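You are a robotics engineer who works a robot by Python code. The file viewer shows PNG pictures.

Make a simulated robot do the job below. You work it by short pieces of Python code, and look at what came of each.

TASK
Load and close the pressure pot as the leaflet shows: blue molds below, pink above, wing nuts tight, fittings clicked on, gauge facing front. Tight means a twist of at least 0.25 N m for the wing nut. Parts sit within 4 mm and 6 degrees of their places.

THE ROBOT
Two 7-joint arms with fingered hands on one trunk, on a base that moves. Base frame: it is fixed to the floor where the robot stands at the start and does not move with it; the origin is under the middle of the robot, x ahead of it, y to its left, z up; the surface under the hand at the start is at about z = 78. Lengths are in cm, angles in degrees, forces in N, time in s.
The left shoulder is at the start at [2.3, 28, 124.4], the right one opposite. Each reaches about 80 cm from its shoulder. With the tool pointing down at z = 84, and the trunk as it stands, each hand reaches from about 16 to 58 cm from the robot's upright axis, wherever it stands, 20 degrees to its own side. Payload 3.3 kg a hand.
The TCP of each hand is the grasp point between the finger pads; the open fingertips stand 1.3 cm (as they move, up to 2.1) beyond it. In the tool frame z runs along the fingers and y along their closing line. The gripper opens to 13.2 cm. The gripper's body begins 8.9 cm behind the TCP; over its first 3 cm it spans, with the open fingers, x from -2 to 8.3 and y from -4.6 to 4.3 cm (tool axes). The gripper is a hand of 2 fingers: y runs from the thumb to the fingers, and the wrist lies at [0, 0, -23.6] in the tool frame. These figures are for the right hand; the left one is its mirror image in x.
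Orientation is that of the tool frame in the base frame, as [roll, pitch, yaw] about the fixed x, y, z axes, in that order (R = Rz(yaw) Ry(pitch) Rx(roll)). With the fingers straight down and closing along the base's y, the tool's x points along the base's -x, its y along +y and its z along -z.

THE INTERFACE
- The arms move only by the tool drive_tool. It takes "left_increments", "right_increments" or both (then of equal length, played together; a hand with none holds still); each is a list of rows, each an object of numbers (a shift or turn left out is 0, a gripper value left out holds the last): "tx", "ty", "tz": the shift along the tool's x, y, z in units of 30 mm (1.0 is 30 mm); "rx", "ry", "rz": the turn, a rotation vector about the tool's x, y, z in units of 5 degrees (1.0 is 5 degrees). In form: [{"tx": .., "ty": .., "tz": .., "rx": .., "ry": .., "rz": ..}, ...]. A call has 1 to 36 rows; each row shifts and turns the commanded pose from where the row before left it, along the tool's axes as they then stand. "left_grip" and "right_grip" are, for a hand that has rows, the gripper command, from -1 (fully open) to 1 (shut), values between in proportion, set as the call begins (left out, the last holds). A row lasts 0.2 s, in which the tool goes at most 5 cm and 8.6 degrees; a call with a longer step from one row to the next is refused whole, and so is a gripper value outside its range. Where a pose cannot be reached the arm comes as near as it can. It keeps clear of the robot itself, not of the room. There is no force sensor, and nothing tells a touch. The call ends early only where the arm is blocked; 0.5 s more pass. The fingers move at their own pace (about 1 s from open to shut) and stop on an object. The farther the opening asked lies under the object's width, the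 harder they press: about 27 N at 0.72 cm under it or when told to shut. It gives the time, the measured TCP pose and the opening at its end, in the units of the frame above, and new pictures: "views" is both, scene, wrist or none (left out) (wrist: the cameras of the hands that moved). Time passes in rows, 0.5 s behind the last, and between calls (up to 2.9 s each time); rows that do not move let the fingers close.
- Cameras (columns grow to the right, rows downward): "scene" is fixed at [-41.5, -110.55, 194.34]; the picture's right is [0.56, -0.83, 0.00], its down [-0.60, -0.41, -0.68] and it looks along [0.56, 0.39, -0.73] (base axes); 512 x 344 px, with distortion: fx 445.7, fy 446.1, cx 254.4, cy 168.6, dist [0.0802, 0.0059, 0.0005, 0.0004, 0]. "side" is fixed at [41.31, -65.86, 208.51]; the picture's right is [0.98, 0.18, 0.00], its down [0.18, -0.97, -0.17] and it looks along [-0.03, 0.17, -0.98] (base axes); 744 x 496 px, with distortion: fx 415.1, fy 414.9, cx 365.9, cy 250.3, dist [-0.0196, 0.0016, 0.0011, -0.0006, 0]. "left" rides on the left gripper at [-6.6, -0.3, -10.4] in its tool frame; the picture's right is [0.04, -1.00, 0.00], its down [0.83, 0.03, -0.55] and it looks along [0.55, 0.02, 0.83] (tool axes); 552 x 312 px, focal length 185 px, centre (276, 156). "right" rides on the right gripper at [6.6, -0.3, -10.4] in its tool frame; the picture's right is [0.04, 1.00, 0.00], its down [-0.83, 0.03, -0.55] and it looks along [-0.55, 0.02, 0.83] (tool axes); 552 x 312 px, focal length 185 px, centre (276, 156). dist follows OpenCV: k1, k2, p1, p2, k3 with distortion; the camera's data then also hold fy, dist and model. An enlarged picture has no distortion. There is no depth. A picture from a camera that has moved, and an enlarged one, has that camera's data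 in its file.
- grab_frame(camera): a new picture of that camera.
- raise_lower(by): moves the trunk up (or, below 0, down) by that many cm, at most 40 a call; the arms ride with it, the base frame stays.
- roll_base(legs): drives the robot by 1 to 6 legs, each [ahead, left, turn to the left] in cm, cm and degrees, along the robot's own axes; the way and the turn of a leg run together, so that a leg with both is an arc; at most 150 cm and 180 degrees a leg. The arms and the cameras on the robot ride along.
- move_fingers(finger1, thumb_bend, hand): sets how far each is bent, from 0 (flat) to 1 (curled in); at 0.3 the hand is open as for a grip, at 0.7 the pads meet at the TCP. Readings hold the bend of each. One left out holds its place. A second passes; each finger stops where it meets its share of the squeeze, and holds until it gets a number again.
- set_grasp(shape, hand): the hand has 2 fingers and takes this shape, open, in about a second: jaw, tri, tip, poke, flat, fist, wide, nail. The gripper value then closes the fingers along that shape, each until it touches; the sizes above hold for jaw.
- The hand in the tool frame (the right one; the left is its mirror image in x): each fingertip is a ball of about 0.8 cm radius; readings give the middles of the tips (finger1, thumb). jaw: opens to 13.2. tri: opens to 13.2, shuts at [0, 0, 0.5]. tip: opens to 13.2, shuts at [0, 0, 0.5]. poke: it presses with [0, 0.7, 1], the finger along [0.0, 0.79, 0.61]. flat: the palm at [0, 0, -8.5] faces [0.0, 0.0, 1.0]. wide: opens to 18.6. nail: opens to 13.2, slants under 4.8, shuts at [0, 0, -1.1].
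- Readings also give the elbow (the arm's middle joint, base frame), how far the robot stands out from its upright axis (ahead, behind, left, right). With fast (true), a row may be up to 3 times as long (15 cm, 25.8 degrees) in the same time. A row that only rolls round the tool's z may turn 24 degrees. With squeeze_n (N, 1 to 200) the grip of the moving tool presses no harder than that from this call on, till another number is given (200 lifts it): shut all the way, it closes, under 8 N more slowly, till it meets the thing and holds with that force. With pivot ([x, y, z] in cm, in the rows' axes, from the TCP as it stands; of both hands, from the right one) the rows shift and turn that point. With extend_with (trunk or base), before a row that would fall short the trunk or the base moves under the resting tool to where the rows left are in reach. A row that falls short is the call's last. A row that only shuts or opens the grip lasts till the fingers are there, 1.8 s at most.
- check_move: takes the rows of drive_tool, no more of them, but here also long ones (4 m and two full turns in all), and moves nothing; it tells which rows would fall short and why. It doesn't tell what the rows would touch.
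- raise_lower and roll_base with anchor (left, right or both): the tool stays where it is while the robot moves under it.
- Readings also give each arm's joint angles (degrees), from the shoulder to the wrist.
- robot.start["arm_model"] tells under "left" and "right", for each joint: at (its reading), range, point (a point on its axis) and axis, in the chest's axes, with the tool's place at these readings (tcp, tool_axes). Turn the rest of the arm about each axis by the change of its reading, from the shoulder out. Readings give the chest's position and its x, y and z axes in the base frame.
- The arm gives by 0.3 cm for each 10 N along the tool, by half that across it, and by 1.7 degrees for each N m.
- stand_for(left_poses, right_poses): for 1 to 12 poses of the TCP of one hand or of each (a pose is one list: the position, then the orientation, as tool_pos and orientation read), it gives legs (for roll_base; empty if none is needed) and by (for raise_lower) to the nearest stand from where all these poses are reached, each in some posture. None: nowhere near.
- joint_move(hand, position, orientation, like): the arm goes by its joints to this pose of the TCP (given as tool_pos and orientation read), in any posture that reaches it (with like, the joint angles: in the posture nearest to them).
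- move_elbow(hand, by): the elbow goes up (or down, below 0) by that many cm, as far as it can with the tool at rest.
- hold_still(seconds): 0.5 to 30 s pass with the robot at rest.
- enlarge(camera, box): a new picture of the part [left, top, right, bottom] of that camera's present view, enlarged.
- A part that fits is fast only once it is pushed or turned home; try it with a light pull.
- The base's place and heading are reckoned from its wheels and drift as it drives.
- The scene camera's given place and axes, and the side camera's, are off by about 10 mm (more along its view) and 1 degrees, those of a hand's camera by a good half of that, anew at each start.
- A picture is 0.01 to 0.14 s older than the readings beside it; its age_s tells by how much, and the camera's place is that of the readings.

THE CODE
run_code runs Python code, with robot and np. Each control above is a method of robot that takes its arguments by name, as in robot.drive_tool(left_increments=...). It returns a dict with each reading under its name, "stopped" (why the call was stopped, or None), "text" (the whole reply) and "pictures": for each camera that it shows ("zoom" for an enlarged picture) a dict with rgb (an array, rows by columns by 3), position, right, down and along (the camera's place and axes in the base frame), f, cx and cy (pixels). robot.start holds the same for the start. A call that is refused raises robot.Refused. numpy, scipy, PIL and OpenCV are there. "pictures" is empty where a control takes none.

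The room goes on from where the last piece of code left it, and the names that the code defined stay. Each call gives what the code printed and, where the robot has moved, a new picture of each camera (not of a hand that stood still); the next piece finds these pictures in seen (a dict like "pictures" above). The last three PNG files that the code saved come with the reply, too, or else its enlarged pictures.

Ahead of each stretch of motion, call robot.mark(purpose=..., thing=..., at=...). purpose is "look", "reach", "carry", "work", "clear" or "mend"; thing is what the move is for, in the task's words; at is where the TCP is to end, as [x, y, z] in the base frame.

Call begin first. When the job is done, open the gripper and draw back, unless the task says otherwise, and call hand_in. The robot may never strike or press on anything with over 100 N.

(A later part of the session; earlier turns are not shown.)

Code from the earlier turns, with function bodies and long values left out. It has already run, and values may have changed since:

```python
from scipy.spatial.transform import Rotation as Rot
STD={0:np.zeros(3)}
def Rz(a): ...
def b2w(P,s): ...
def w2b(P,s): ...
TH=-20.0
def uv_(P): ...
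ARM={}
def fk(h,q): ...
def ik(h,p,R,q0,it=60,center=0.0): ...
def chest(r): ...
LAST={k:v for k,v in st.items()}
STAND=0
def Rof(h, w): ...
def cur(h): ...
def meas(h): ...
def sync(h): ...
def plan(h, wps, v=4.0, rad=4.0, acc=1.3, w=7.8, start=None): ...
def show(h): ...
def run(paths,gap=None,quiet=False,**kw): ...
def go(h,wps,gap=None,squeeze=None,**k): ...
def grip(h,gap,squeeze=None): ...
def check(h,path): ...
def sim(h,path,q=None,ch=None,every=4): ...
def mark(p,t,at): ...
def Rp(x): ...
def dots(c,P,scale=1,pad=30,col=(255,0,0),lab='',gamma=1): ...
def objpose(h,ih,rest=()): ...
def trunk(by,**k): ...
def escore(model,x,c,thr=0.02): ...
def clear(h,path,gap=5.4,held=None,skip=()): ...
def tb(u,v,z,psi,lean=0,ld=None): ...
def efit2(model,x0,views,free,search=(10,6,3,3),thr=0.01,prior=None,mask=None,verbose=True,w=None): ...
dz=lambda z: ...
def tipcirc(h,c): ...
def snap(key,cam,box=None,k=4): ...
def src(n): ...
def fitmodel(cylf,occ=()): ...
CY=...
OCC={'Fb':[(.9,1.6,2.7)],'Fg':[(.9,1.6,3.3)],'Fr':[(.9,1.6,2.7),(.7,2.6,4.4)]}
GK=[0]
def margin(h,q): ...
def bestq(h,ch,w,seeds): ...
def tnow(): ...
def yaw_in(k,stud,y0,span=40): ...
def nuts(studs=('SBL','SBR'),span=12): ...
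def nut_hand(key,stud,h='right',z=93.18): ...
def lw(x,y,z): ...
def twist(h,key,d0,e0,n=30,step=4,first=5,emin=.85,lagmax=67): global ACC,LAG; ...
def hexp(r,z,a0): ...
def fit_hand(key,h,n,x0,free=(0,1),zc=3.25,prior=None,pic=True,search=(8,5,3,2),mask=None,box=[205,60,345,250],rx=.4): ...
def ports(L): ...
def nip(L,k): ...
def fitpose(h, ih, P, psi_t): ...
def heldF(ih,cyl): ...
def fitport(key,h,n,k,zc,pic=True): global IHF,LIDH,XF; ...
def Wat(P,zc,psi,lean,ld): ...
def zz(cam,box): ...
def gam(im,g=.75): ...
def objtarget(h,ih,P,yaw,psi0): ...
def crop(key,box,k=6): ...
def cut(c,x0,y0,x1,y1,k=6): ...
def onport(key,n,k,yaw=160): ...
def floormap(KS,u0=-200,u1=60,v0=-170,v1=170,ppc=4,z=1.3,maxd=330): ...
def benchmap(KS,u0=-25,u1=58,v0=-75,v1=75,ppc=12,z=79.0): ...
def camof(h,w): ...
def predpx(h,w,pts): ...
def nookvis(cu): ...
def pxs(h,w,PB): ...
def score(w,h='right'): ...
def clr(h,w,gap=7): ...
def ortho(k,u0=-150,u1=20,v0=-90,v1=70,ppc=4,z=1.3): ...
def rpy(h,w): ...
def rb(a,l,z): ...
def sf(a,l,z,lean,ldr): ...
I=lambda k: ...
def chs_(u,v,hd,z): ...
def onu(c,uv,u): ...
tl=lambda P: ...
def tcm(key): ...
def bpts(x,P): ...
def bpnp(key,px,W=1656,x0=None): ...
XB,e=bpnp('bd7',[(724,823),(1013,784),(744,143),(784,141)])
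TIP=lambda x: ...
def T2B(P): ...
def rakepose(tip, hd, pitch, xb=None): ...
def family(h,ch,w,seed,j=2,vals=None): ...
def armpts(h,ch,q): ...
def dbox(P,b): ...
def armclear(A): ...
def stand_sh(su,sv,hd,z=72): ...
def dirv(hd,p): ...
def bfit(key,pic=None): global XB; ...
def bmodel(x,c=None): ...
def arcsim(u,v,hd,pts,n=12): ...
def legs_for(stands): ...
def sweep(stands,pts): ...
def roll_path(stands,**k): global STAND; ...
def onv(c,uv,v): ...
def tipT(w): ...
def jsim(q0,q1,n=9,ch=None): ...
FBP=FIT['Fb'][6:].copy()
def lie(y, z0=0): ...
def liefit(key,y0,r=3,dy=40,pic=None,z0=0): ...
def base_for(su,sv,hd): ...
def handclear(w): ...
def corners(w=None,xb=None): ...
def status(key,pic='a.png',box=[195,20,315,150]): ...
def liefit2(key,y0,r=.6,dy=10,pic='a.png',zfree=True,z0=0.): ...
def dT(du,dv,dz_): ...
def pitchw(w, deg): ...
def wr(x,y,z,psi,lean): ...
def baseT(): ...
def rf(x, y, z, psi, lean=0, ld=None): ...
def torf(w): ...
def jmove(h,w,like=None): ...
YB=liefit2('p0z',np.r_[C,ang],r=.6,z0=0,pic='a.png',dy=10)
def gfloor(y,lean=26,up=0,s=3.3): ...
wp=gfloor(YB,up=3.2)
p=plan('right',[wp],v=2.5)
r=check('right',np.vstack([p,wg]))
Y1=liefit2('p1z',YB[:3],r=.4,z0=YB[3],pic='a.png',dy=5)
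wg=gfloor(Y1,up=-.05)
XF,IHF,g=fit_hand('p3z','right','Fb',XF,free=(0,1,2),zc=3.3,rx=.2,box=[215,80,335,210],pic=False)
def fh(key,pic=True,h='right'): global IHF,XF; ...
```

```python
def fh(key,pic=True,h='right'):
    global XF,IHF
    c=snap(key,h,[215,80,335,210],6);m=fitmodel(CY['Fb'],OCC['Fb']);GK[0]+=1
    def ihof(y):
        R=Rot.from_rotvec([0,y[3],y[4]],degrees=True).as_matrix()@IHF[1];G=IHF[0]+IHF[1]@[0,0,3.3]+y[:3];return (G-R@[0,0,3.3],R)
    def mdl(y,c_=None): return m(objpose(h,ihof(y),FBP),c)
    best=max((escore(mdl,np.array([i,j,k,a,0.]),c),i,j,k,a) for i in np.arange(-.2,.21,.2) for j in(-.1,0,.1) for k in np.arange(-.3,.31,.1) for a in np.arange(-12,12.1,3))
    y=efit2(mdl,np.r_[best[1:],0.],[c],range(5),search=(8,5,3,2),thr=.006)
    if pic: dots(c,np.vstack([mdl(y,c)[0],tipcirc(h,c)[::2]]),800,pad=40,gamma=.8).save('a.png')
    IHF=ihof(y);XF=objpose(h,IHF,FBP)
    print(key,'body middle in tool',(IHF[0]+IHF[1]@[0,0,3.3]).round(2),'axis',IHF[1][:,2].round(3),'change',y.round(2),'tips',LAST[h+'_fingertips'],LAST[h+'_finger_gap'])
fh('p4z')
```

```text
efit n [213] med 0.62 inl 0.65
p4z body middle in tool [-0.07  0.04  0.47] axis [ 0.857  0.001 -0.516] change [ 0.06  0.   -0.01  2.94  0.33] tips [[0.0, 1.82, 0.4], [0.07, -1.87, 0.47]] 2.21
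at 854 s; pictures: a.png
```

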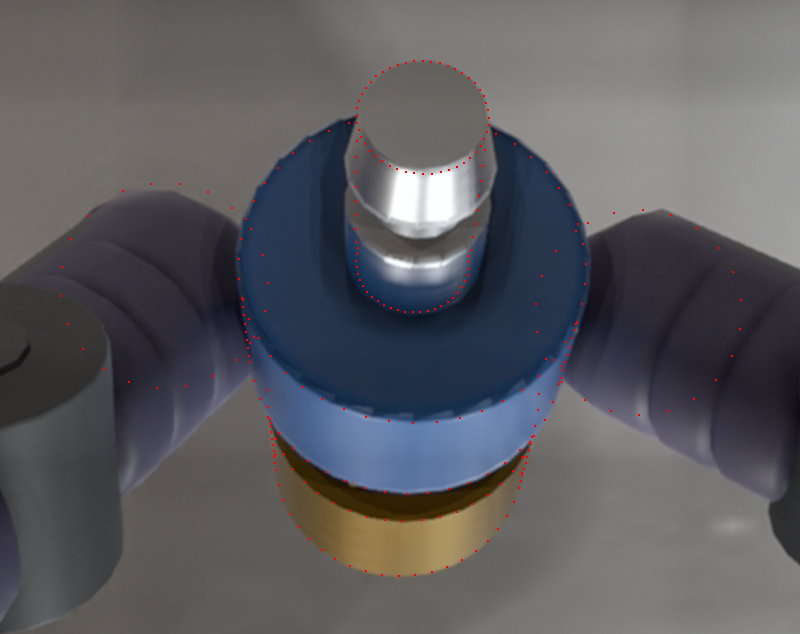

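```python
LP=[tb(-9.6,60.5,94,178,94,268),tb(-9.6,61.6,87.4,178,88,268),tb(-9.6,50,88,178,85,268),tb(-9.8,56.9,88.1,90,55,270),tb(-9.8,69.3,88.1,90,55,270)]
sl=[[20,6,0,97,70,-6,-150],[10,30,0,90,40,-40,-120],[30,20,-20,80,20,0,-90]];sr=[[10,20,0,100,0,20,80],[20,30,-20,90,20,0,60]]
import time;t=time.time()
for (u,v,hd) in[(-33,-9.5,17),(-45,0,20),(-50,10,15),(-55,15,10),(-50,10,30),(-55,20,0),(-50,25,0),(-45,15,10),(-55,5,30)]:
    ch=chs_(u,v,hd,126);o=[]
    for w in LP:
        q=bestq('left',ch,w,sl);o.append(None if q is None else (int(margin('left',q)),int(q[6])))
    o2=[]
    for ps in(-30,0,30,60):
        q=bestq('right',ch,tb(-5.8,4.8,98,ps,59,ps+180),sr);o2.append(None if q is None else (int(margin('right',q)),int(q[6])))
    print(u,v,hd,o,'R',o2)
print(time.time()-t)
```

```text
-33 -9.5 17 [(21, -173), (21, -160), (11, -172), (20, -176), (47, -137)] R [None, None, None, (13, 42)]
-45 0 20 [(6, -195), None, None, (20, -206), (40, -185)] R [None, None, (6, 27), (9, 152)]
-50 10 15 [None, None, None, (9, -122), (32, -120)] R [None, (0, 31), (6, 78), (16, 154)]
-55 15 10 [None, None, None, (15, -121), (27, -190)] R [None, (4, 34), (17, 144), (33, 149)]
-50 10 30 [None, None, None, None, None] R [None, (0, 27), None, (3, 150)]
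-55 20 0 [None, None, None, (0, -252), (6, -177)] R [None, (14, 46), (26, 148), (30, 142)]
-50 25 0 [None, None, None, None, None] R [None, (12, 36), (15, 156), (34, 144)]
-45 15 10 [None, (0, -173), None, None, (5, -134)] R [None, (0, 26), None, (10, 153)]
-55 5 30 [None, None, None, None, None] R [None, None, (6, 51), (13, 156)]
11.650804996490479
at 854 s; pictures: none, as the robot has not moved
```

```python
sr=[[10,20,0,100,0,20,80],[20,30,-20,90,20,0,60],[-10,40,30,110,0,20,40]]
for (u,v,hd,z) in[(-33,-9.5,17,128),(-37,-8,15,128),(-40,-8,12,126),(-38,-6,17,126),(-40,-5,10,126),(-37,-10,10,126)]:
    ch=chs_(u,v,hd,z);o=[]
    for w in LP:
        q=bestq('left',ch,w,sl);o.append(None if q is None else (int(margin('left',q)),int(q[6])))
    print(u,v,hd,z,o)
    for ps in(50,65,80,95):
        q=bestq('right',ch,tb(-5.8,4.8,98,ps,57,ps+180),sr);print('    R',ps,None if q is None else (int(margin('right',q)),q.round(0).astype(int).tolist()))
for ps in(0,20,40,50,65,80,95):
    print(ps,end=' ');clear('right',[tb(-5.8,4.8,97.5,ps,57,ps+180)],gap=3.8,skip=('dark',))
```

```text
-33 -9.5 17 128 [(20, -168), (23, -161), (11, -165), (23, -115), (49, -140)]
    R 50 (9, [-15, -14, -66, 124, 62, -47, 35])
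    R 65 (15, [-6, 2, -55, 129, 18, -65, 74])
    R 80 (17, [22, 19, -52, 126, -45, -51, 147])
    R 95 (24, [34, 23, -55, 119, -53, -30, 150])
-37 -8 15 128 [(19, -167), (20, -176), (9, -161), (22, -122), (48, -138)]
    R 50 (15, [-6, -8, -62, 124, 57, -57, 45])
    R 65 (18, [0, 2, -35, 126, -32, -64, 112])
    R 80 (22, [28, 21, -50, 121, -50, -42, 150])
    R 95 (31, [41, 26, -57, 113, -51, -20, 149])
-40 -8 12 126 [(18, -171), (21, -172), (9, -167), (19, -175), (47, -135)]
    R 50 (16, [5, -7, -61, 122, 54, -66, 53])
    R 65 (22, [18, 6, -38, 121, -53, -61, 144])
    R 80 (28, [39, 20, -52, 116, -53, -35, 156])
    R 95 (30, [49, 23, -58, 105, -54, -13, 150])
-38 -6 17 126 [(16, -172), (16, -171), (4, -167), (16, -184), (44, -133)]
    R 50 (9, [-9, -13, -57, 131, 66, -59, 26])
    R 65 (11, [15, 16, -40, 132, -50, -64, 150])
    R 80 (16, [34, 29, -51, 128, -51, -40, 161])
    R 95 (25, [41, 31, -52, 119, -55, -19, 154])
-40 -5 10 126 [(17, -175), (19, -163), (4, -171), (13, -173), (38, -123)]
    R 50 (17, [2, -2, -57, 127, 42, -68, 60])
    R 65 (19, [29, 19, -50, 125, -49, -54, 157])
    R 80 (25, [39, 25, -52, 118, -53, -32, 156])
    R 95 (29, [49, 27, -58, 107, -54, -10, 149])
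-37 -10 10 126 [(22, -174), (21, -159), (12, -172), (20, -169), (49, -134)]
    R 50 (10, [3, -12, -68, 118, 63, -62, 45])
    R 65 (20, [9, -2, -40, 121, -41, -66, 123])
    R 80 (28, [38, 15, -56, 116, -52, -41, 156])
    R 95 (31, [50, 18, -62, 106, -52, -18, 151])
0 clear {'pot': (2.0, 1, [-6.0, 5.0, 97.0]), 'handle': (3.6, 1, [-6.0, 5.0, 97.0]), 'nutFR': (4.9, 5, [-6.0, 5.0, 97.0]), 'nutFL': (2.4, 2, [-6.0, 5.0, 97.0]), 'Fg': (3.2, 5, [-6.0, 5.0, 97.0])}
20 clear {'pot': (2.0, 1, [-6.0, 5.0, 97.0]), 'handle': (2.7, 1, [-6.0, 5.0, 97.0]), 'nutFL': (1.5, 2, [-6.0, 5.0, 97.0]), 'Fg': (1.4, 5, [-6.0, 5.0, 97.0])}
40 clear {'pot': (2.0, 0, [-6.0, 5.0, 97.0]), 'handle': (2.0, 1, [-6.0, 5.0, 97.0]), 'nutFR': (3.9, 21, [-6.0, 5.0, 97.0]), 'nutFL': (1.0, 2, [-6.0, 5.0, 97.0]), 'Fg': (1.1, 5, [-6.0, 5.0, 97.0])}
50 clear {'pot': (2.0, 0, [-6.0, 5.0, 97.0]), 'handle': (1.7, 1, [-6.0, 5.0, 97.0]), 'nutFR': (2.9, 21, [-6.0, 5.0, 97.0]), 'nutFL': (1.0, 2, [-6.0, 5.0, 97.0]), 'Fg': (1.6, 7, [-6.0, 5.0, 97.0])}
65 clear {'pot': (2.0, 0, [-6.0, 5.0, 97.0]), 'handle': (1.1, 3, [-6.0, 5.0, 97.0]), 'nutFR': (2.7, 18, [-6.0, 5.0, 97.0]), 'nutFL': (1.2, 0, [-6.0, 5.0, 97.0]), 'Fg': (2.0, 7, [-6.0, 5.0, 97.0])}
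80 clear {'pot': (2.0, 0, [-6.0, 5.0, 97.0]), 'handle': (0.4, 5, [-6.0, 5.0, 97.0]), 'nutFR': (3.1, 18, [-6.0, 5.0, 97.0]), 'nutFL': (1.2, 0, [-6.0, 5.0, 97.0]), 'Fg': (0.6, 21, [-6.0, 5.0, 97.0]), 'Fw': (4.6, 5, [-6.0, 5.0, 97.0])}
95 clear {'pot': (2.0, 0, [-6.0, 5.0, 97.0]), 'handle': (0.0, 3, [-6.0, 5.0, 97.0]), 'nutFR': (4.8, 18, [-6.0, 5.0, 97.0]), 'nutFL': (1.4, 0, [-6.0, 5.0, 97.0]), 'Fg': (0.5, 18, [-6.0, 5.0, 97.0]), 'Fw': (2.9, 5, [-6.0, 5.0, 97.0])}
at 854 s; pictures: none, as the robot has not moved
```

```python
w1=rf(15,-44,20,-15,0);print(torf(cur('right')).round(1))
p=plan('right',[w1],v=3);r=check('right',p);q=sim('right',p,every=3)
# after the raise
X,Y,H=LAST['robot x, y, heading'];B=baseT();chU=chs_(B[0],B[1],B[2],128)
w2=w1+[0,0,56,0,0,0];q=sim('right',[w2],q=q,ch=chU,every=1)
w3=rf(26,-50,91,5,35,185);w4=rf(40,-47,89,15,57,195)
q=sim('right',plan('right',[w3,w4],start=w2),q=q,ch=chU,every=3)
wl=meas('left')+[0,0,56,0,0,0];ql=sim('left',[wl],ch=chU,every=1)
wl2=rf(42.5,61.5,97,164,94,254);wl2[3]=wl[3]+(wl2[3]-wl[3]+180)%360-180
ql=sim('left',plan('left',[wl2],start=wl),q=ql,ch=chU,every=3)
```

```text
[  6.3 -41.2   4.7 -23.6  26.  -23.6]
check 8 right hand would fall short: row 6, 7 (row 6: joint 5, 7 at its end (1 is at the shoulder); short by 1.1 cm and 1.0 degrees; another posture of the arm reaches the last pose; with extend_with the robot looks for a place from which the rows are in reach)
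right fingertips at the last pose, as now bent (base frame): [[-12.5, -54.1, 19.5], [-11.0, -50.6, 19.5]]
0 [-19.5 -48.5   5.5 -30.7  21.2 -12.8] [  2.  22.  19.  62. -64. -56. 148.] 0.02 elbow [-24. -46.  46.]
3 [-15.8 -50.2  12.4 -26.8  11.1  -6.7] [ -8.  21.  30.  91. -81. -57. 163.] 0.0 elbow [-28. -46.  48.]
5 [-13.1 -51.6  17.4 -24.    3.8  -2.3] [-15.  24.  32. 109. -84. -51. 172.] 0.22 elbow [-31. -47.  50.]
6 [-12.1 -52.   19.2 -22.9   1.1  -0.7] [-17.  24.  35. 114. -84. -50. 172.] 0.47 elbow [-32. -47.  51.]
7 [-11.7 -52.2  20.  -22.5   0.    0. ] [-18.  24.  36. 116. -84. -49. 172.] 0.55 elbow [-32. -47.  51.]
0 [-11.7 -52.2  76.  -22.5   0.    0. ] [-29.  26.  30. 107. -84. -53. 172.] 1.91 elbow [-34. -47. 105.]
0 [-11.3 -52.5  76.6 -21.7  -1.4   0.1] [-29.  27.  30. 108. -84. -52. 172.] 1.84 elbow [-34. -48. 105.]
1 [-10.3 -53.2  78.  -19.8  -4.8   0.2] [-31.  30.  32. 111. -84. -48. 172.] 1.6 elbow [-35. -49. 106.]
2 [ -8.8 -54.4  80.3 -16.7 -10.1   0.4] [-32.  33.  35. 115. -84. -42. 172.] 1.1 elbow [-35. -50. 107.]
3 [ -6.9 -55.7  83.1 -13.1 -16.5   0.7] [-34.  36.  39. 118. -84. -37. 172.] 0.34 elbow [-35. -51. 108.]
6 [ -0.6 -59.2  90.3  -2.2 -35.8   0.6] [-33.  34.  52. 120. -78. -24. 153.] 0.0 elbow [-36. -51. 108.]
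9 [  9.9 -58.7  89.4   5.6 -52.3  -5.7] [-18.  29.  41. 101. -63. -17. 126.] 0.0 elbow [-30. -49. 104.]
11 [ 12.7 -58.5  89.    7.5 -56.5  -7.4] [-14.  28.  38.  95. -60. -13. 119.] 0.02 elbow [-28. -49. 104.]
0 [  5.6  65.1  87.1 174.   -6.5 -63.6] [ -20.   35.    2.   86.   68.  -58. -142.] 0.01 elbow [-18.  38. 105.]
0 [  6.2  64.6  87.3 173.6  -7.3 -64.2] [ -19.   35.    0.   86.   70.  -57. -143.] 0.02 elbow [-18.  38. 104.]
3 [ 13.1  59.9  90.2 168.5 -16.3 -70.7] [  -6.   25.   -2.   85.   78.  -41. -161.] 0.01 elbow [-14.  33. 101.]
6 [ 21.9  53.9  93.9 162.  -27.7 -79.1] [   8.   19.  -13.   73.   83.  -26. -164.] 0.0 elbow [ -7.  29. 101.]
9 [ 28.7  49.2  96.7 157.  -36.7 -85.6] [  21.   13.  -18.   54.   82.  -13. -159.] 0.0 elbow [ -1.  25. 102.]
10 [ 29.3  48.8  97.  156.5 -37.5 -86.2] [  23.   12.  -18.   51.   82.  -11. -158.] 0.0 elbow [ -1.  24. 103.]
at 854 s; pictures: scene, side
```

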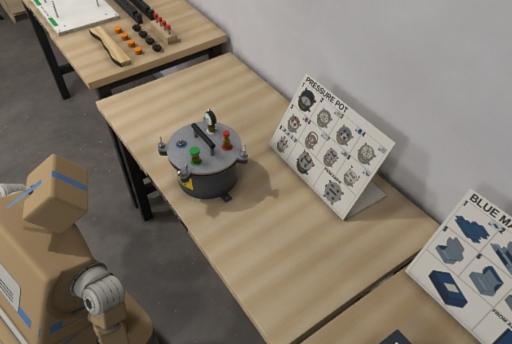

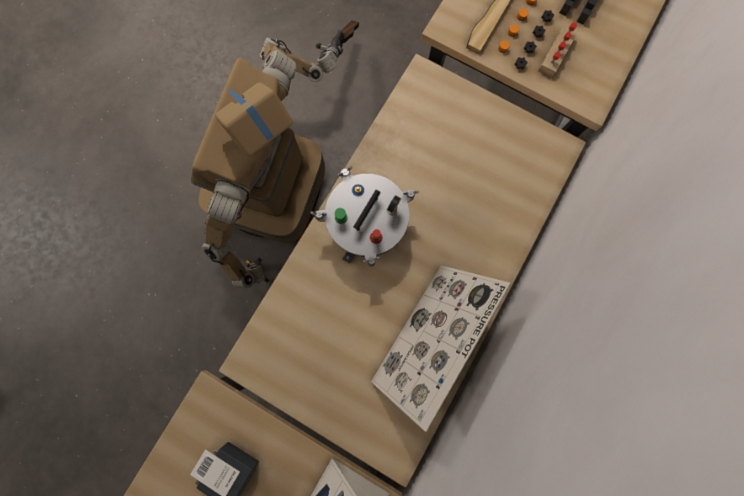

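```python
for tgt in[(25,-44,14,5,35,185),(25,-44,16,10,45,190),(26,-42,18,15,50,195)]:
    w1=rf(*tgt);p=plan('right',[w1],v=3);q=sim('right',p,every=4)
    q=sim('right',[w1+[0,0,56,0,0,0]],q=q,ch=chU,every=1);print(uv_(b2w(w1[:3],STAND)).round(1))
    q=sim('right',plan('right',[rf(28,-48,91,12,50,192),w4],start=w1+[0,0,56,0,0,0]),q=q,ch=chU,every=4);print()
```

```text
0 [-19.3 -48.4   5.  -30.2  20.4 -12.9] [  2.  23.  18.  61. -62. -54. 146.] 0.01 elbow [-24. -47.  46.]
4 [-11.9 -50.6   8.8 -18.4  -3.2  -6.8] [-13.  22.  23.  87. -53. -39. 135.] 0.0 elbow [-30. -46.  49.]
8 [ -3.8 -52.9  13.   -5.6 -28.7  -0.1] [-19.  18.  25.  95. -35. -19. 111.] 0.0 elbow [-33. -43.  50.]
10 [ -1.8 -53.5  14.   -2.5 -35.    1.5] [-19.  17.  25.  94. -32. -13. 106.] 0.0 elbow [-33. -43.  50.]
0 [ -1.8 -53.5  70.   -2.5 -35.    1.5] [-30.  18.  24.  88. -34. -21. 105.] 0.0 elbow [-35. -43. 103.]
[-28.6 -29.9  14. ]
0 [ -1.7 -53.7  70.8  -2.2 -35.6   1.3] [-31.  18.  24.  90. -35. -21. 107.] 0.02 elbow [-35. -43. 103.]
4 [ -0.2 -56.4  83.8   2.1 -44.7  -2. ] [-40.  26.  39. 110. -50. -15. 125.] 0.0 elbow [-39. -47. 107.]
8 [  9.8 -58.3  89.5   6.8 -54.9  -6.6] [-26.  35.  34. 103. -50.  -9. 128.] 0.0 elbow [-33. -51. 107.]
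10 [ 12.7 -58.5  89.    7.5 -56.5  -7.4] [-20.  36.  30.  97. -48.  -8. 125.] 0.01 elbow [-30. -52. 106.]

0 [-19.4 -48.4   5.  -30.1  20.3 -13.1] [  2.  23.  19.  61. -62. -54. 146.] 0.02 elbow [-24. -47.  46.]
4 [-12.7 -50.4   9.2 -17.6  -4.6  -8.8] [-14.  22.  26.  86. -56. -36. 134.] 0.0 elbow [-31. -46.  49.]
8 [ -5.4 -52.5  13.7  -4.2 -31.5  -4.3] [-21.  17.  30.  92. -42. -11. 110.] 0.0 elbow [-34. -43.  51.]
11 [ -1.8 -53.5  16.    2.5 -45.   -2. ] [-20.  16.  30.  89. -37.   3.  98.] 0.0 elbow [-33. -42.  50.]
0 [ -1.8 -53.5  72.    2.5 -45.   -2. ] [-32.  17.  29.  85. -40.  -6.  98.] 0.0 elbow [-36. -42. 104.]
[-28.6 -29.9  16. ]
0 [ -1.7 -53.7  72.8   2.6 -45.2  -2. ] [-33.  17.  30.  87. -40.  -7.  99.] 0.01 elbow [-36. -43. 104.]
4 [ -0.1 -56.5  84.8   3.9 -48.3  -3.3] [-40.  24.  42. 109. -52. -10. 121.] 0.0 elbow [-39. -46. 107.]
8 [ 10.  -58.3  89.4   6.8 -55.   -6.7] [-24.  34.  35. 102. -52.  -9. 126.] 0.0 elbow [-32. -51. 106.]
10 [ 12.7 -58.5  89.    7.5 -56.5  -7.4] [-19.  34.  31.  97. -51.  -9. 124.] 0.01 elbow [-30. -51. 105.]

0 [-19.4 -48.4   5.1 -30.1  20.4 -13.2] [  2.  23.  19.  61. -62. -54. 146.] 0.01 elbow [-24. -47.  46.]
4 [-12.9 -49.5   9.5 -17.1  -3.8 -10.9] [-13.  22.  26.  86. -59. -36. 135.] 0.0 elbow [-30. -46.  49.]
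8 [ -5.8 -50.7  14.4  -3.  -30.   -8.4] [-21.  17.  32.  94. -48. -12. 111.] 0.0 elbow [-34. -43.  51.]
12 [ -0.5 -51.7  18.    7.5 -49.6  -6.5] [-20.  15.  33.  90. -43.   7.  94.] 0.02 elbow [-33. -42.  50.]
0 [ -0.5 -51.7  74.    7.5 -49.6  -6.5] [-32.  16.  32.  86. -45.  -2.  95.] 0.0 elbow [-36. -42. 103.]
[-28.1 -27.7  18. ]
0 [ -0.5 -52.   74.8   7.4 -49.6  -6.4] [-32.  16.  32.  88. -46.  -3.  96.] 0.01 elbow [-36. -42. 104.]
4 [  0.4 -56.6  87.5   5.1 -49.8  -4.5] [-39.  24.  47. 112. -57.  -9. 124.] 0.0 elbow [-39. -46. 107.]
8 [ 11.8 -58.4  89.1   7.3 -56.   -7.2] [-19.  32.  34.  98. -54. -10. 123.] 0.0 elbow [-30. -51. 105.]
9 [ 12.7 -58.5  89.    7.5 -56.5  -7.4] [-18.  33.  33.  96. -53. -10. 122.] 0.01 elbow [-29. -51. 105.]
at 854 s; pictures: none, as the robot has not moved
```

```python
w1=rf(26,-44,18,12,55,192);p=plan('right',[w1],v=3.5);r=check('right',p);assert 'every row' in r['text']
mark('mend','blue fitting',w1+[0,0,56,0,0,0])
run({'right':p},squeeze_n=9)
fh('p5z')
r=trunk(40);show('left');show('right')
if not r['stopped'] and LAST['right_finger_gap']>2.12: r=trunk(128-LAST['chest position'][2]);show('left');show('right')
fh('p6z')
```

```text
check 14 every row is in reach
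right fingertips at the last pose, as now bent (base frame): [[-0.3, -55.6, 17.7], [-0.6, -51.8, 17.7]]
right t 857.0 meas [ -0.76 -53.68  18.03   4.54 -54.84  -4.16] err [ 0.05 -0.02  0.03  0.04 -0.01  0.16] gap 2.3 q [-19.5, 15.3, 33.5, 84.0, -41.7, 15.9, 92.5] elb [-32.99, -42.69, 50.12]
efit n [186] med 1.25 inl 0.49
p5z body middle in tool [-0.07  0.04  0.47] axis [ 0.857  0.001 -0.516] change [0. 0. 0. 0. 0.] tips [[0.0, 1.82, 0.4], [0.02, -1.94, 0.41]] 2.3
chest [-19.83, -6.67, 111.89] [0.9895, -0.1344, -0.0522] [-40.2, 35.9]
left t 862.4 meas [  5.56  65.1   70.97 173.91  -6.41 -63.58] err [0. 0. 0. 0. 0. 0.] gap 1.74 q [-21.6, 43.8, -7.2, 86.8, 67.5, -65.6, -128.3] elb [-18.15, 41.22, 91.34]
right t 862.4 meas [ -0.94 -53.57  57.95   4.64 -54.66  -3.96] err [0. 0. 0. 0. 0. 0.] gap 2.3 q [-29.6, 15.6, 32.9, 81.1, -43.4, 6.0, 92.6] elb [-35.96, -42.52, 87.54]
chest [-20.91, -6.6, 128.03] [0.9909, -0.1346, -0.0093] [-56.3, 19.8]
left t 864.9 meas [  5.62  65.04  87.08 173.91  -6.41 -63.58] err [0. 0. 0. 0. 0. 0.] gap 1.79 q [-24.6, 56.9, -20.8, 87.9, 56.1, -76.4, -102.2] elb [-16.66, 45.17, 111.68]
right t 864.9 meas [ -0.86 -53.59  74.03   4.35 -54.95  -4.11] err [0. 0. 0. 0. 0. 0.] gap 2.3 q [-29.9, 15.3, 33.6, 79.4, -44.7, 5.4, 91.5] elb [-35.96, -42.06, 103.16]
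efit n [203] med 1.0 inl 0.59
p6z body middle in tool [-0.07  0.04  0.47] axis [ 0.857  0.001 -0.516] change [0. 0. 0. 0. 0.] tips [[0.0, 1.82, 0.4], [0.02, -1.94, 0.41]] 2.3
at 865 s; pictures: scene, right, left, side, a.png
```

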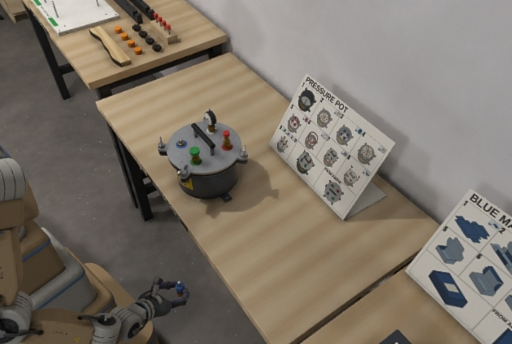

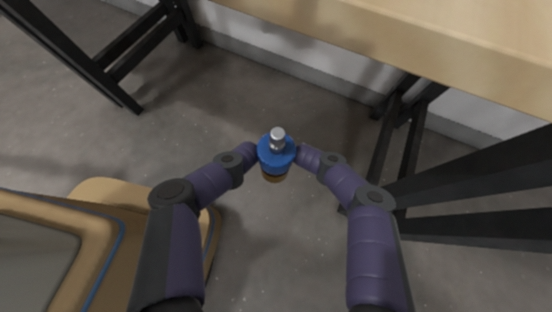

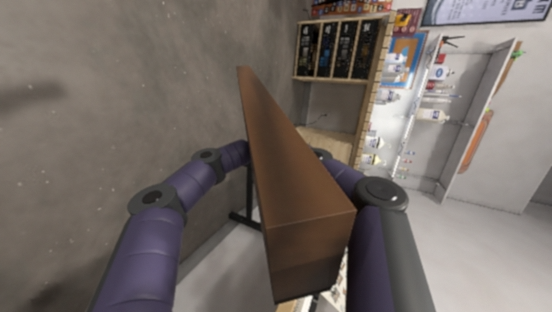

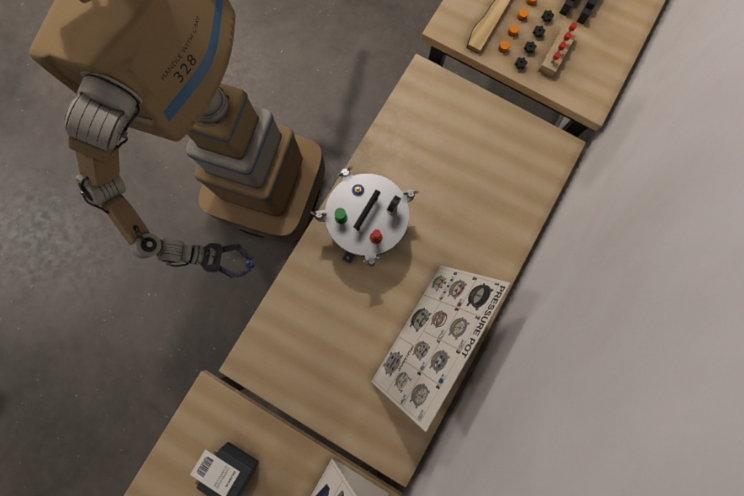

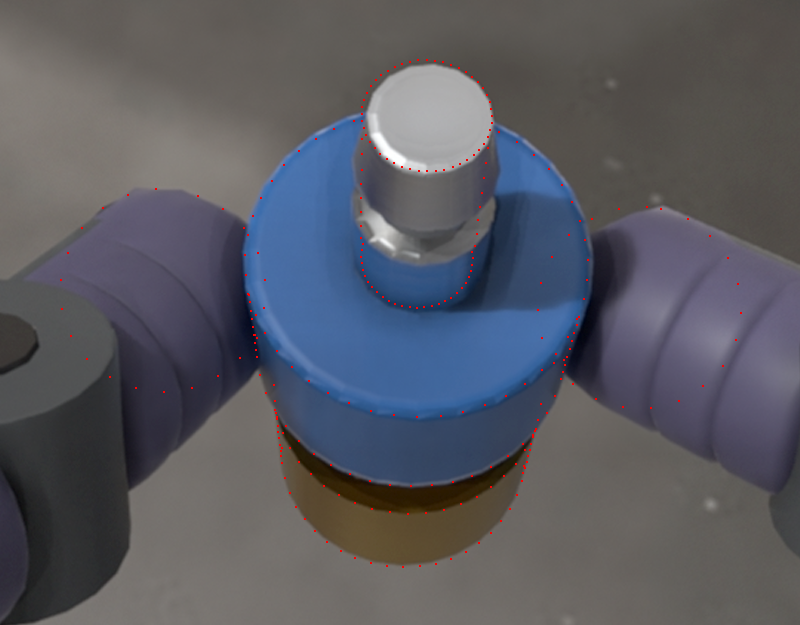

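```python
snap('b1','left',None,3.5);bfit('b1',pic='c.png')
wl=cur('left');wl2=rf(42.5,61.5,98,164,96,254);wl2[3]=wl[3]+(wl2[3]-wl[3]+180)%360-180
wl1=(wl+wl2)/2+[0,0,3,0,0,0]
pl=plan('left',[wl1,wl2],v=3.5);r=check('left',pl);sim('left',pl,every=3)
print([corners(w).round(0)[1].tolist() for w in pl[::2]])
wr1=rf(27,-46,90,12,56,192);wr2=rf(40,-47,89,15,58,195);pr=plan('right',[wr1,wr2],v=4);r=check('right',pr);clear('right',pr[4:],gap=2.3)
print([uv_(b2w(w[:3],STAND)).round(0).tolist() for w in pr])
```

```text
efit n [82] med 0.27 inl 0.83
board [ -2.77  -1.41  -7.12 -11.76   1.27   0.13] tip [-0.1  5.3 24.8]
check 12 every row is in reach
left fingertips at the last pose, as now bent (base frame): [[29.6, 49.4, 96.5], [29.4, 49.0, 99.8]]
0 [  6.2  64.6  87.5 173.5  -7.2 -64.2] [ -21.   59.  -27.   88.   59.  -79. -103.] 0.01 elbow [-16.  46. 112.]
3 [ 12.   60.6  91.7 169.2 -15.  -70.2] [  35.   69. -105.   90.   74.  -98.  -92.] 0.0 elbow [ -5.  46. 117.]
6 [ 19.3  55.6  95.9 163.8 -24.8 -77.7] [  66.   59. -138.   90.   58. -109.  -74.] 0.01 elbow [  2.  43. 119.]
9 [ 27.1  50.3  97.5 158.1 -35.3 -85.7] [  64.   44. -136.   73.   51. -111.  -75.] 0.0 elbow [  6.  37. 116.]
11 [ 29.3  48.8  98.  156.5 -38.3 -88. ] [  62.   40. -133.   65.   49. -110.  -76.] 0.0 elbow [  7.  35. 115.]
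[[-64.0, 103.0, 71.0], [-59.0, 104.0, 75.0], [-52.0, 104.0, 81.0], [-45.0, 103.0, 86.0], [-37.0, 103.0, 90.0], [-32.0, 102.0, 94.0]]
check 10 every row is in reach
right fingertips at the last pose, as now bent (base frame): [[13.4, -60.4, 88.8], [12.8, -56.7, 88.8]]
clear {}
[[-28.0, -30.0, 75.0], [-27.0, -30.0, 77.0], [-27.0, -30.0, 80.0], [-27.0, -31.0, 84.0], [-26.0, -31.0, 88.0], [-23.0, -31.0, 90.0], [-19.0, -30.0, 89.0], [-16.0, -30.0, 89.0], [-14.0, -30.0, 89.0], [-13.0, -30.0, 89.0]]
at 865 s; pictures: scene, side, c.png
```

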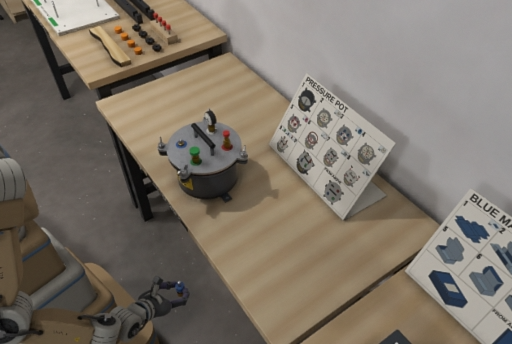

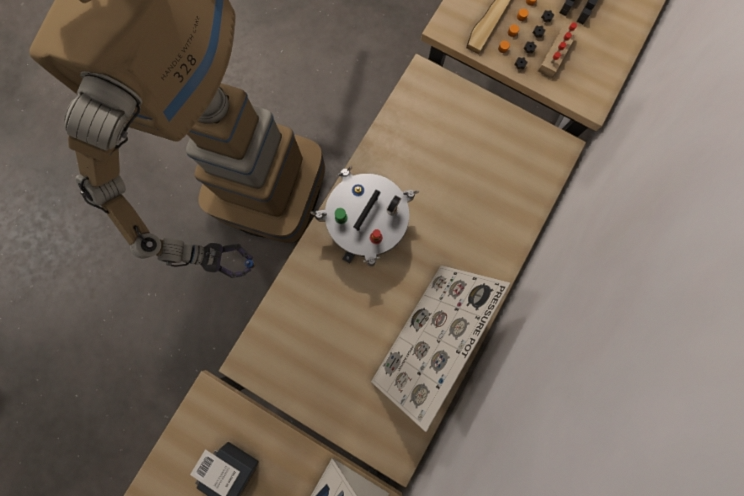

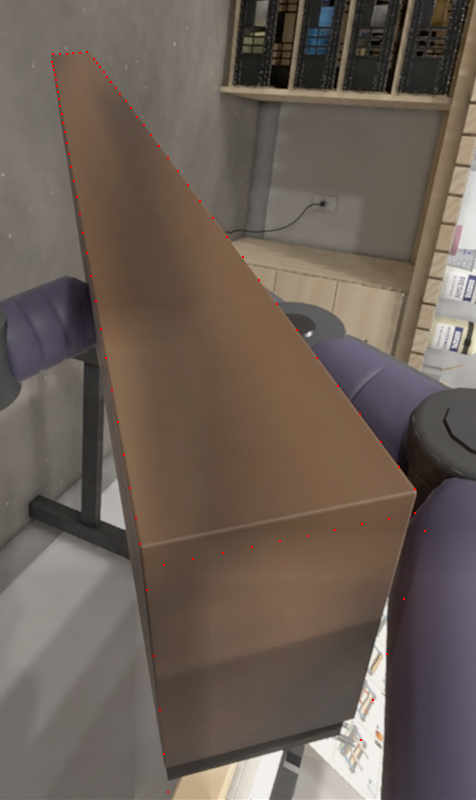

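```python
ch=chest(LAST);q0=np.array(LAST['left_joint angles'])
F=family('left',ch,wl2,[[23,12,-18,51,82,-11,-158]],vals=np.arange(-60,61,15.))
for f in F: print(f.round(0).astype(int).tolist(),armpts('left',ch,f)[3].round(0))
qT=[f for f in F if abs(f[2]-0)<1][0]
jsim(q0,qT)
chB=chs_(-36,-9.5,14,128)
for w in LP:
    F=family('left',chB,w,[[23,12,-18,51,82,-11,-158],[20,30,20,60,40,-20,-150]],vals=np.arange(-45,61,15.));print([f.round(0).astype(int).tolist() for f in F if abs(f[6])<173]);print()
```

```text
[25, 11, -15, 49, 81, -7, -159] [-54.  43. 103.]
[23, 5, 0, 55, 73, 5, -167] [-54.  41. 102.]
[23, -1, 15, 60, 62, 16, -176] [-54.  39. 102.]
[24, -8, 30, 66, 48, 24, -187] [-53.  36. 102.]
[27, -14, 45, 70, 32, 29, -199] [-52.  34. 103.]
[32, -18, 60, 72, 15, 32, -211] [-50.  32. 105.]
0.0 tip [-68. 104.  71.] tcp [-63.  84.  87.] x tilt 0 pitch 26 44.9
0.12 tip [-60. 105.  72.] tcp [-58.  85.  87.] x tilt 5 pitch 25 42.9
0.25 tip [-54. 107.  73.] tcp [-54.  86.  87.] x tilt 8 pitch 22 40.6
0.38 tip [-49. 108.  76.] tcp [-50.  86.  89.] x tilt 10 pitch 17 38.1
0.5 tip [-45. 108.  80.] tcp [-47.  85.  90.] x tilt 10 pitch 12 35.5
0.62 tip [-41. 108.  83.] tcp [-44.  84.  92.] x tilt 9 pitch 7 32.8
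0.75 tip [-38. 107.  87.] tcp [-41.  82.  93.] x tilt 7 pitch 3 30.1
0.88 tip [-36. 105.  91.] tcp [-38.  80.  96.] x tilt 4 pitch -2 27.7
1.0 tip [-33. 102.  95.] tcp [-34.  77.  98.] x tilt 0 pitch -6 25.7
[[30, 14, -45, 25, 84, -33, -133], [29, 12, -30, 29, 83, -19, -140], [28, 9, -15, 34, 79, -5, -147], [26, 5, 0, 41, 73, 7, -156], [25, 0, 15, 48, 64, 18, -167]]

[]

[[21, -8, 0, 45, 79, 7, -158], [20, -13, 15, 53, 69, 19, -168]]

[]

[[34, 50, -45, 60, -11, -68, -161]]
at 865 s; pictures: none, as the robot has not moved
```

```python
sl=[[23,12,-18,51,82,-11,-158],[20,30,20,60,40,-20,-150],[30,20,-40,60,60,-30,-130],[30,45,-40,70,-10,-60,-150]]
for st in[(-36,-9.5,14,123),(-38,-8,12,122),(-33,-9.5,17,128),(-35,-8,14,125)]:
  chB=chs_(*st);print(st)
  for w in LP:
    F=family('left',chB,w,sl,vals=np.arange(-60,31,15.));print('   ',[f.round(0).astype(int).tolist() for f in F if abs(f[6])<171 and margin('left',f)>1.5])
  for ps in(50,65):
    q=bestq('right',chB,tb(-5.8,4.8,98,ps,58,ps+180),sr);print('    R',ps,None if q is None else (int(margin('right',q)),q.round(0).astype(int).tolist()))
```

```text
(-36, -9.5, 14, 123)
    [[21, 13, -15, 61, 82, -11, -166]]
    [[31, 23, -60, 35, 82, -52, -131], [28, 19, -45, 36, 82, -39, -137], [27, 15, -30, 38, 80, -26, -144], [25, 11, -15, 42, 76, -13, -151], [24, 6, 0, 47, 70, -1, -160], [24, 1, 15, 53, 61, 10, -170]]
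    []
    [[22, 49, -30, 95, -20, -99, -155], [26, 39, -15, 87, -73, -103, -120]]
    [[51, 58, -60, 65, -46, -67, -127], [41, 57, -45, 68, -35, -72, -142]]
    R 50 (0, [-5, -23, -66, 126, 81, -56, 14])
    R 65 (1, [-12, -21, -29, 130, -26, -76, 81])
(-38, -8, 12, 122)
    []
    [[25, 11, -15, 46, 79, -14, -155], [24, 6, 0, 51, 73, -2, -163]]
    []
    [[22, 48, -30, 97, -15, -102, -159], [23, 40, -15, 93, -53, -105, -136]]
    [[53, 58, -60, 66, -55, -69, -119], [43, 57, -45, 69, -46, -74, -133], [31, 54, -30, 74, -22, -79, -159]]
    R 50 None
    R 65 (14, [45, 14, -59, 129, -63, -61, 187])
(-33, -9.5, 17, 128)
    [[23, 9, -15, 43, 79, -5, -152], [21, 4, 0, 49, 71, 7, -161], [21, -2, 15, 56, 60, 18, -171]]
    [[30, -1, 30, 34, 52, 29, -167]]
    [[16, -9, 0, 54, 76, 9, -163]]
    [[26, 49, -45, 88, -20, -92, -146]]
    [[43, 53, -60, 61, -26, -65, -141], [33, 51, -45, 63, -9, -68, -163]]
    R 50 (10, [-15, -12, -66, 124, 60, -47, 38])
    R 65 (15, [-5, 4, -55, 129, 17, -63, 77])
(-35, -8, 14, 125)
    [[18, 4, 0, 64, 73, 3, -171]]
    [[29, 19, -60, 30, 82, -51, -127], [27, 16, -45, 31, 82, -37, -133], [26, 13, -30, 33, 80, -24, -140], [24, 9, -15, 38, 77, -11, -147], [23, 5, 0, 43, 71, 2, -156], [23, 0, 15, 50, 63, 13, -166]]
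    []
    [[23, 52, -45, 96, 4, -99, -166], [20, 47, -30, 95, -30, -99, -144], [25, 37, -15, 85, -82, -105, -110]]
    [[47, 58, -60, 68, -45, -69, -124], [36, 57, -45, 71, -33, -73, -141]]
    R 50 (5, [-12, -18, -64, 129, 69, -54, 23])
    R 65 (12, [-5, -5, -32, 131, -39, -70, 111])
at 865 s; pictures: none, as the robot has not moved
```

```python
def tipw(P,lean,ytip,psi=178):   # tool waypoint with the lower fingertip's middle at table point P
    w=tb(0,0,0,psi,lean,psi+90);w[:3]=T2B(P)-Rof('left',w[3:])@[0,ytip,.5];return w
print(Rof('left',LP[1][3:]).round(2))
BP=[tb(-9.6,60.5,96,178,94,268),tb(-9.6,61.6,87.4,178,88,268),tb(-9.6,52.3,87.8,178,74,268),tipw((-9.6,52.8,87.45),45,3.1),tipw((-9.6,66.1,87.45),45,3.1)]
PB=np.vstack([BP[0]]+[BP[i]+t*(BP[i+1]-BP[i]) for i in range(4) for t in(.25,.5,.75,1)])
def track(h,ch,path,q):
    m=ARM[h];mm=99;E=0;Q=[]
    for w in path:
        q,e=ik(h,ch[1].T@(w[:3]-ch[0]),ch[1].T@Rof(h,w[3:]),q,it=25);E=max(E,e);mm=min(mm,(q-m['lo']).min(),(m['hi']-q).min());Q.append(q)
    return mm,E,np.array(Q)
res=[]
for u in(-33,-37):
 for v in(-18,-10,-2,6):
  for hd in(-5,8,20):
   for z in(120,127):
    ch=chs_(u,v,hd,z);best=None
    for s in([20,5,0,55,70,0,-150],[10,45,-20,85,50,-70,-100],[20,20,20,70,50,-20,-150]):
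        mm,E,Q=track('left',ch,np.vstack([PB[:1],PB[:1],PB]),np.array(s,float))
        E=max(np.linalg.norm(ch[0]+ch[1]@fk('left',q)[0]-w[:3]) for q,w in zip(Q[2:],PB))
        if E<.1 and (best is None or mm>best[0]): best=(round(mm),u,v,hd,z,Q[2].round(0).astype(int).tolist(),Q[6].round(0).astype(int).tolist(),Q[-1].round(0).astype(int).tolist())
    if best: res.append(best)
for r_ in sorted(res,reverse=True)[:25]: print(r_)
```

```text
[[ 0.93 -0.01  0.37]
 [-0.37 -0.03  0.93]
 [ 0.   -1.   -0.03]]
(21, -37, -18, 20, 120, [58, 40, -105, 50, 59, -82, -105], [49, 30, -90, 30, 37, -67, -85], [60, 32, -12, 28, 16, -58, -142])
(19, -33, -18, 8, 127, [44, 55, -114, 59, 64, -93, -88], [30, 45, -86, 39, 39, -74, -70], [19, 41, 20, 57, 12, -61, -140])
(18, -37, -18, -5, 127, [29, 68, -101, 67, 56, -97, -75], [13, 54, -70, 46, 38, -77, -66], [4, 41, 43, 61, 13, -61, -145])
(17, -37, -18, 8, 127, [40, 48, -98, 48, 60, -84, -93], [35, 34, -83, 19, 30, -64, -67], [31, 42, 9, 45, 12, -58, -136])
(15, -33, -18, -5, 127, [32, 73, -111, 76, 52, -100, -63], [7, 59, -73, 55, 40, -82, -61], [0, 37, 53, 68, 13, -62, -152])
(14, -37, -10, 20, 127, [54, 29, -119, 45, 59, -96, -94], [43, 16, -98, 17, 27, -73, -67], [39, 26, -13, 50, 30, -65, -143])
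(13, -33, -18, 20, 120, [63, 46, -120, 61, 68, -91, -105], [48, 41, -96, 47, 45, -75, -88], [48, 32, 1, 46, 26, -63, -158])
(9, -33, -18, 8, 120, [73, 72, -120, 89, -7, -101, -36], [53, 64, -106, 73, 1, -90, -38], [24, 40, 24, 67, 28, -71, -163])
(6, -37, -10, 8, 127, [56, 54, -111, 78, 4, -109, -42], [43, 45, -101, 57, 8, -95, -42], [14, 40, 5, 74, 17, -75, -128])
(5, -33, -10, 20, 127, [57, 31, -136, 53, 76, -107, -100], [40, 27, -101, 35, 47, -81, -82], [32, 25, -3, 61, 41, -65, -159])
(4, -37, -10, 20, 120, [76, 41, -130, 77, 34, -109, -73], [58, 36, -113, 59, 34, -95, -74], [42, 30, -15, 62, 40, -78, -154])
(3, -37, -18, 8, 120, [64, 58, -128, 68, 72, -99, -100], [40, 53, -91, 55, 48, -81, -86], [36, 38, 17, 55, 34, -66, -168])
(2, -33, -10, 8, 127, [51, 60, -104, 86, -9, -113, -30], [42, 51, -101, 67, -4, -99, -29], [5, 38, 13, 82, 22, -76, -136])
(1, -33, -10, 20, 120, [80, 47, -133, 88, 23, -112, -61], [62, 43, -120, 72, 28, -101, -63], [36, 31, -10, 71, 53, -79, -170])
(1, -33, -18, -5, 120, [25, 90, -84, 98, 3, -102, -33], [12, 78, -77, 82, 20, -93, -44], [5, 39, 55, 77, 26, -73, -170])
(1, -37, -10, -5, 127, [44, 70, -110, 89, 18, -114, -42], [25, 59, -93, 69, 29, -100, -50], [2, 30, 37, 82, 45, -69, -169])
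(1, -37, -18, -5, 120, [50, 86, -104, 92, 6, -101, -40], [18, 73, -78, 74, 29, -90, -57], [12, 42, 46, 70, 31, -71, -171])
at 865 s; pictures: none, as the robot has not moved
```

```python
SB=(-34,-17,8);chB=chs_(*SB,128)
def t2r(w,st):   # a base-frame waypoint, as it will lie in the robot frame at stand st -> the same robot-frame pose now
    P=T2B((st[0],st[1],0));Hn=st[2]+TH-STD[STAND][2];X,Y,H=LAST['robot x, y, heading'];d=H-Hn
    return np.r_[np.array([X,Y,0])+Rz(d)@(w[:3]-P),w[3]+d,(Rz(d)@np.r_[w[4:6],0])[:2]]
wl=cur('left');wl2=t2r(tb(-9.6,60.5,97,178,95,268),SB);wl2[3]=wl[3]+(wl2[3]-wl[3]+180)%360-180;print(torf(wl2).round(1))
pl=plan('left',[wl2],v=3);r=check('left',pl);q=sim('left',pl,every=3)
mm,E,Q=track('left',chB,PB,q);print(mm,E,Q[::4].round(0))
print([corners(w).round(0)[1].tolist() for w in pl[::2]])
wr1=rf(27,-44,90,12,56,192);wr2=rf(40,-42,89,15,58,195);pr=plan('right',[wr1,wr2],v=4);r=check('right',pr);clear('right',pr[4:],gap=2.3);qr=sim('right',pr,every=0)
Sr=sweep([SB],[wr2[:3],wl2[:3],wl2[:3]+Rof('left',wl2[3:])@TIP(XB)]);print(Sr[::2].round(0).tolist())
for ps in(50,60,70):
    w_=tb(*Sr[-1][0],15+8,58,203);P_=plan('right',[tb(2,-28,106,40,58,220),tb(-5.8,-2,107,ps,58,ps+180),tb(-5.8,4.8,103,ps,58,ps+180),tb(-5.8,4.8,97.3,ps,58,ps+180)],start=w_)
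    mm,E,Q=track('right',chB,P_,qr);print(ps,round(mm),round(E,2),Q[-1].round(0))
```

```text
[  34.9   73.3   97.   170.    95.  -100. ]
check 9 every row is in reach
left fingertips at the last pose, as now bent (base frame): [[23.6, 62.1, 95.5], [23.4, 61.8, 98.8]]
0 [  6.4  64.9  87.5 173.4  -7.3 -64.7] [ -20.   59.  -28.   87.   59.  -78. -102.] 0.0 elbow [-16.  46. 112.]
3 [ 13.2  63.5  91.3 169.  -15.9 -75.2] [  16.   61.  -77.   74.   81.  -86. -109.] 0.01 elbow [ -7.  44. 112.]
6 [ 20.8  62.   95.6 164.2 -25.4 -86.7] [  35.   52. -100.   55.   80.  -88. -106.] 0.01 elbow [ -2.  41. 111.]
8 [ 23.4  61.5  97.  162.5 -28.6 -90.6] [  37.   48. -100.   47.   75.  -85. -104.] 0.0 elbow [ -1.  39. 110.]
7.940548082583518 0.01790633574855299 [[  35.   48.  -99.   48.   75.  -85. -103.]
 [  28.   37.  -81.   28.   42.  -68.  -75.]
 [  34.   48.  -97.   68.   76.  -93. -105.]
 [   2.   41.   -3.   91.   36.  -84. -132.]
 [  21.   39.   17.   56.   15.  -60. -141.]]
[[-64.0, 104.0, 71.0], [-59.0, 106.0, 77.0], [-53.0, 109.0, 83.0], [-47.0, 111.0, 89.0], [-44.0, 112.0, 93.0]]
check 10 every row is in reach
right fingertips at the last pose, as now bent (base frame): [[14.0, -55.5, 88.8], [13.5, -51.7, 88.9]]
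clear {}
[[[-11.0, -28.0, 89.0], [-40.0, 84.0, 97.0], [-41.0, 109.0, 94.0]], [[-6.0, -34.0, 89.0], [-32.0, 78.0, 97.0], [-33.0, 104.0, 94.0]], [[0.0, -40.0, 89.0], [-25.0, 73.0, 97.0], [-25.0, 98.0, 94.0]], [[6.0, -47.0, 89.0], [-17.0, 67.0, 97.0], [-17.0, 92.0, 94.0]], [[11.0, -53.0, 89.0], [-10.0, 60.0, 97.0], [-9.0, 86.0, 94.0]]]
50 0 5.78 [  58.   -9. -107.  103.    4.  -76.  171.]
60 0 5.63 [ -9. -21. -54. 105.  22. -55.  56.]
70 0 5.5 [ 26.  -0. -67. 105. -18. -55. 127.]
at 865 s; pictures: scene, side
```

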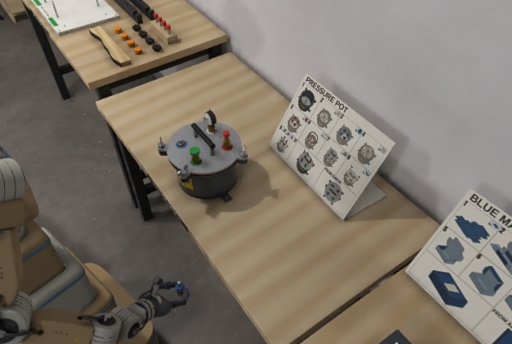

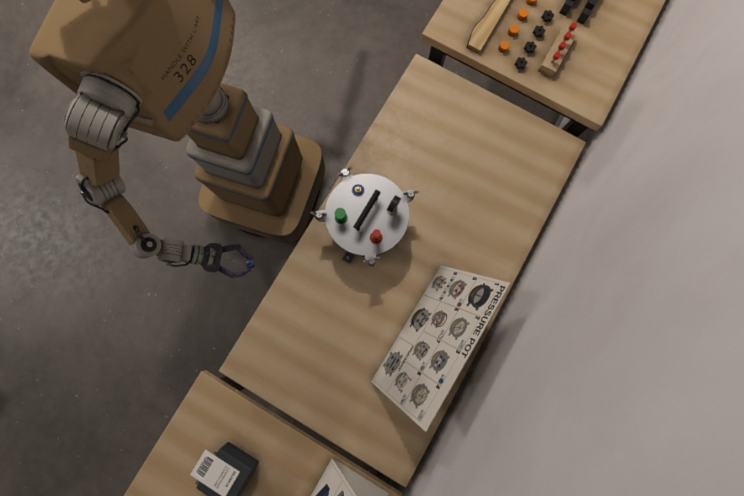

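```python
mark('mend','board (borrowed as a rake)',tb(-9.6,60.5,97,178))
run({'left':pl},squeeze_n=26)
run({'right':pr},squeeze_n=9)
snap('b2','left',None,3.5);bfit('b2',pic='c.png');print(corners().round(1))
assert LAST['right_finger_gap']>2.12 and corners()[:,2].min()>90
```

```text
left t 867.8 meas [ 23.24  61.61  97.12 162.82 -28.35 -90.57] err [-0.14  0.09  0.12  0.32  0.24  0.03] gap 1.79 q [45.2, 52.9, -115.2, 56.9, 64.8, -94.4, -88.2] elb [0.49, 40.42, 113.47]
right t 871.0 meas [ 13.41 -53.67  89.04   7.73 -57.3   -7.59] err [ 0.07 -0.17  0.04  0.23  0.2  -0.02] gap 2.3 q [-17.0, 24.8, 31.3, 104.5, -52.2, -17.3, 121.0] elb [-29.89, -47.28, 102.52]
efit n [75] med 0.26 inl 0.75
board [ -2.92  -1.48  -7.07 -12.88   2.17   0.38] tip [ 0.2  5.8 24.7]
[[-47.3 111.8  92.4]
 [-43.4 111.8  92.4]
 [-47.3 112.1  94.5]
 [-43.4 112.1  94.5]]
at 871 s; pictures: scene, right, left, side, c.png
```

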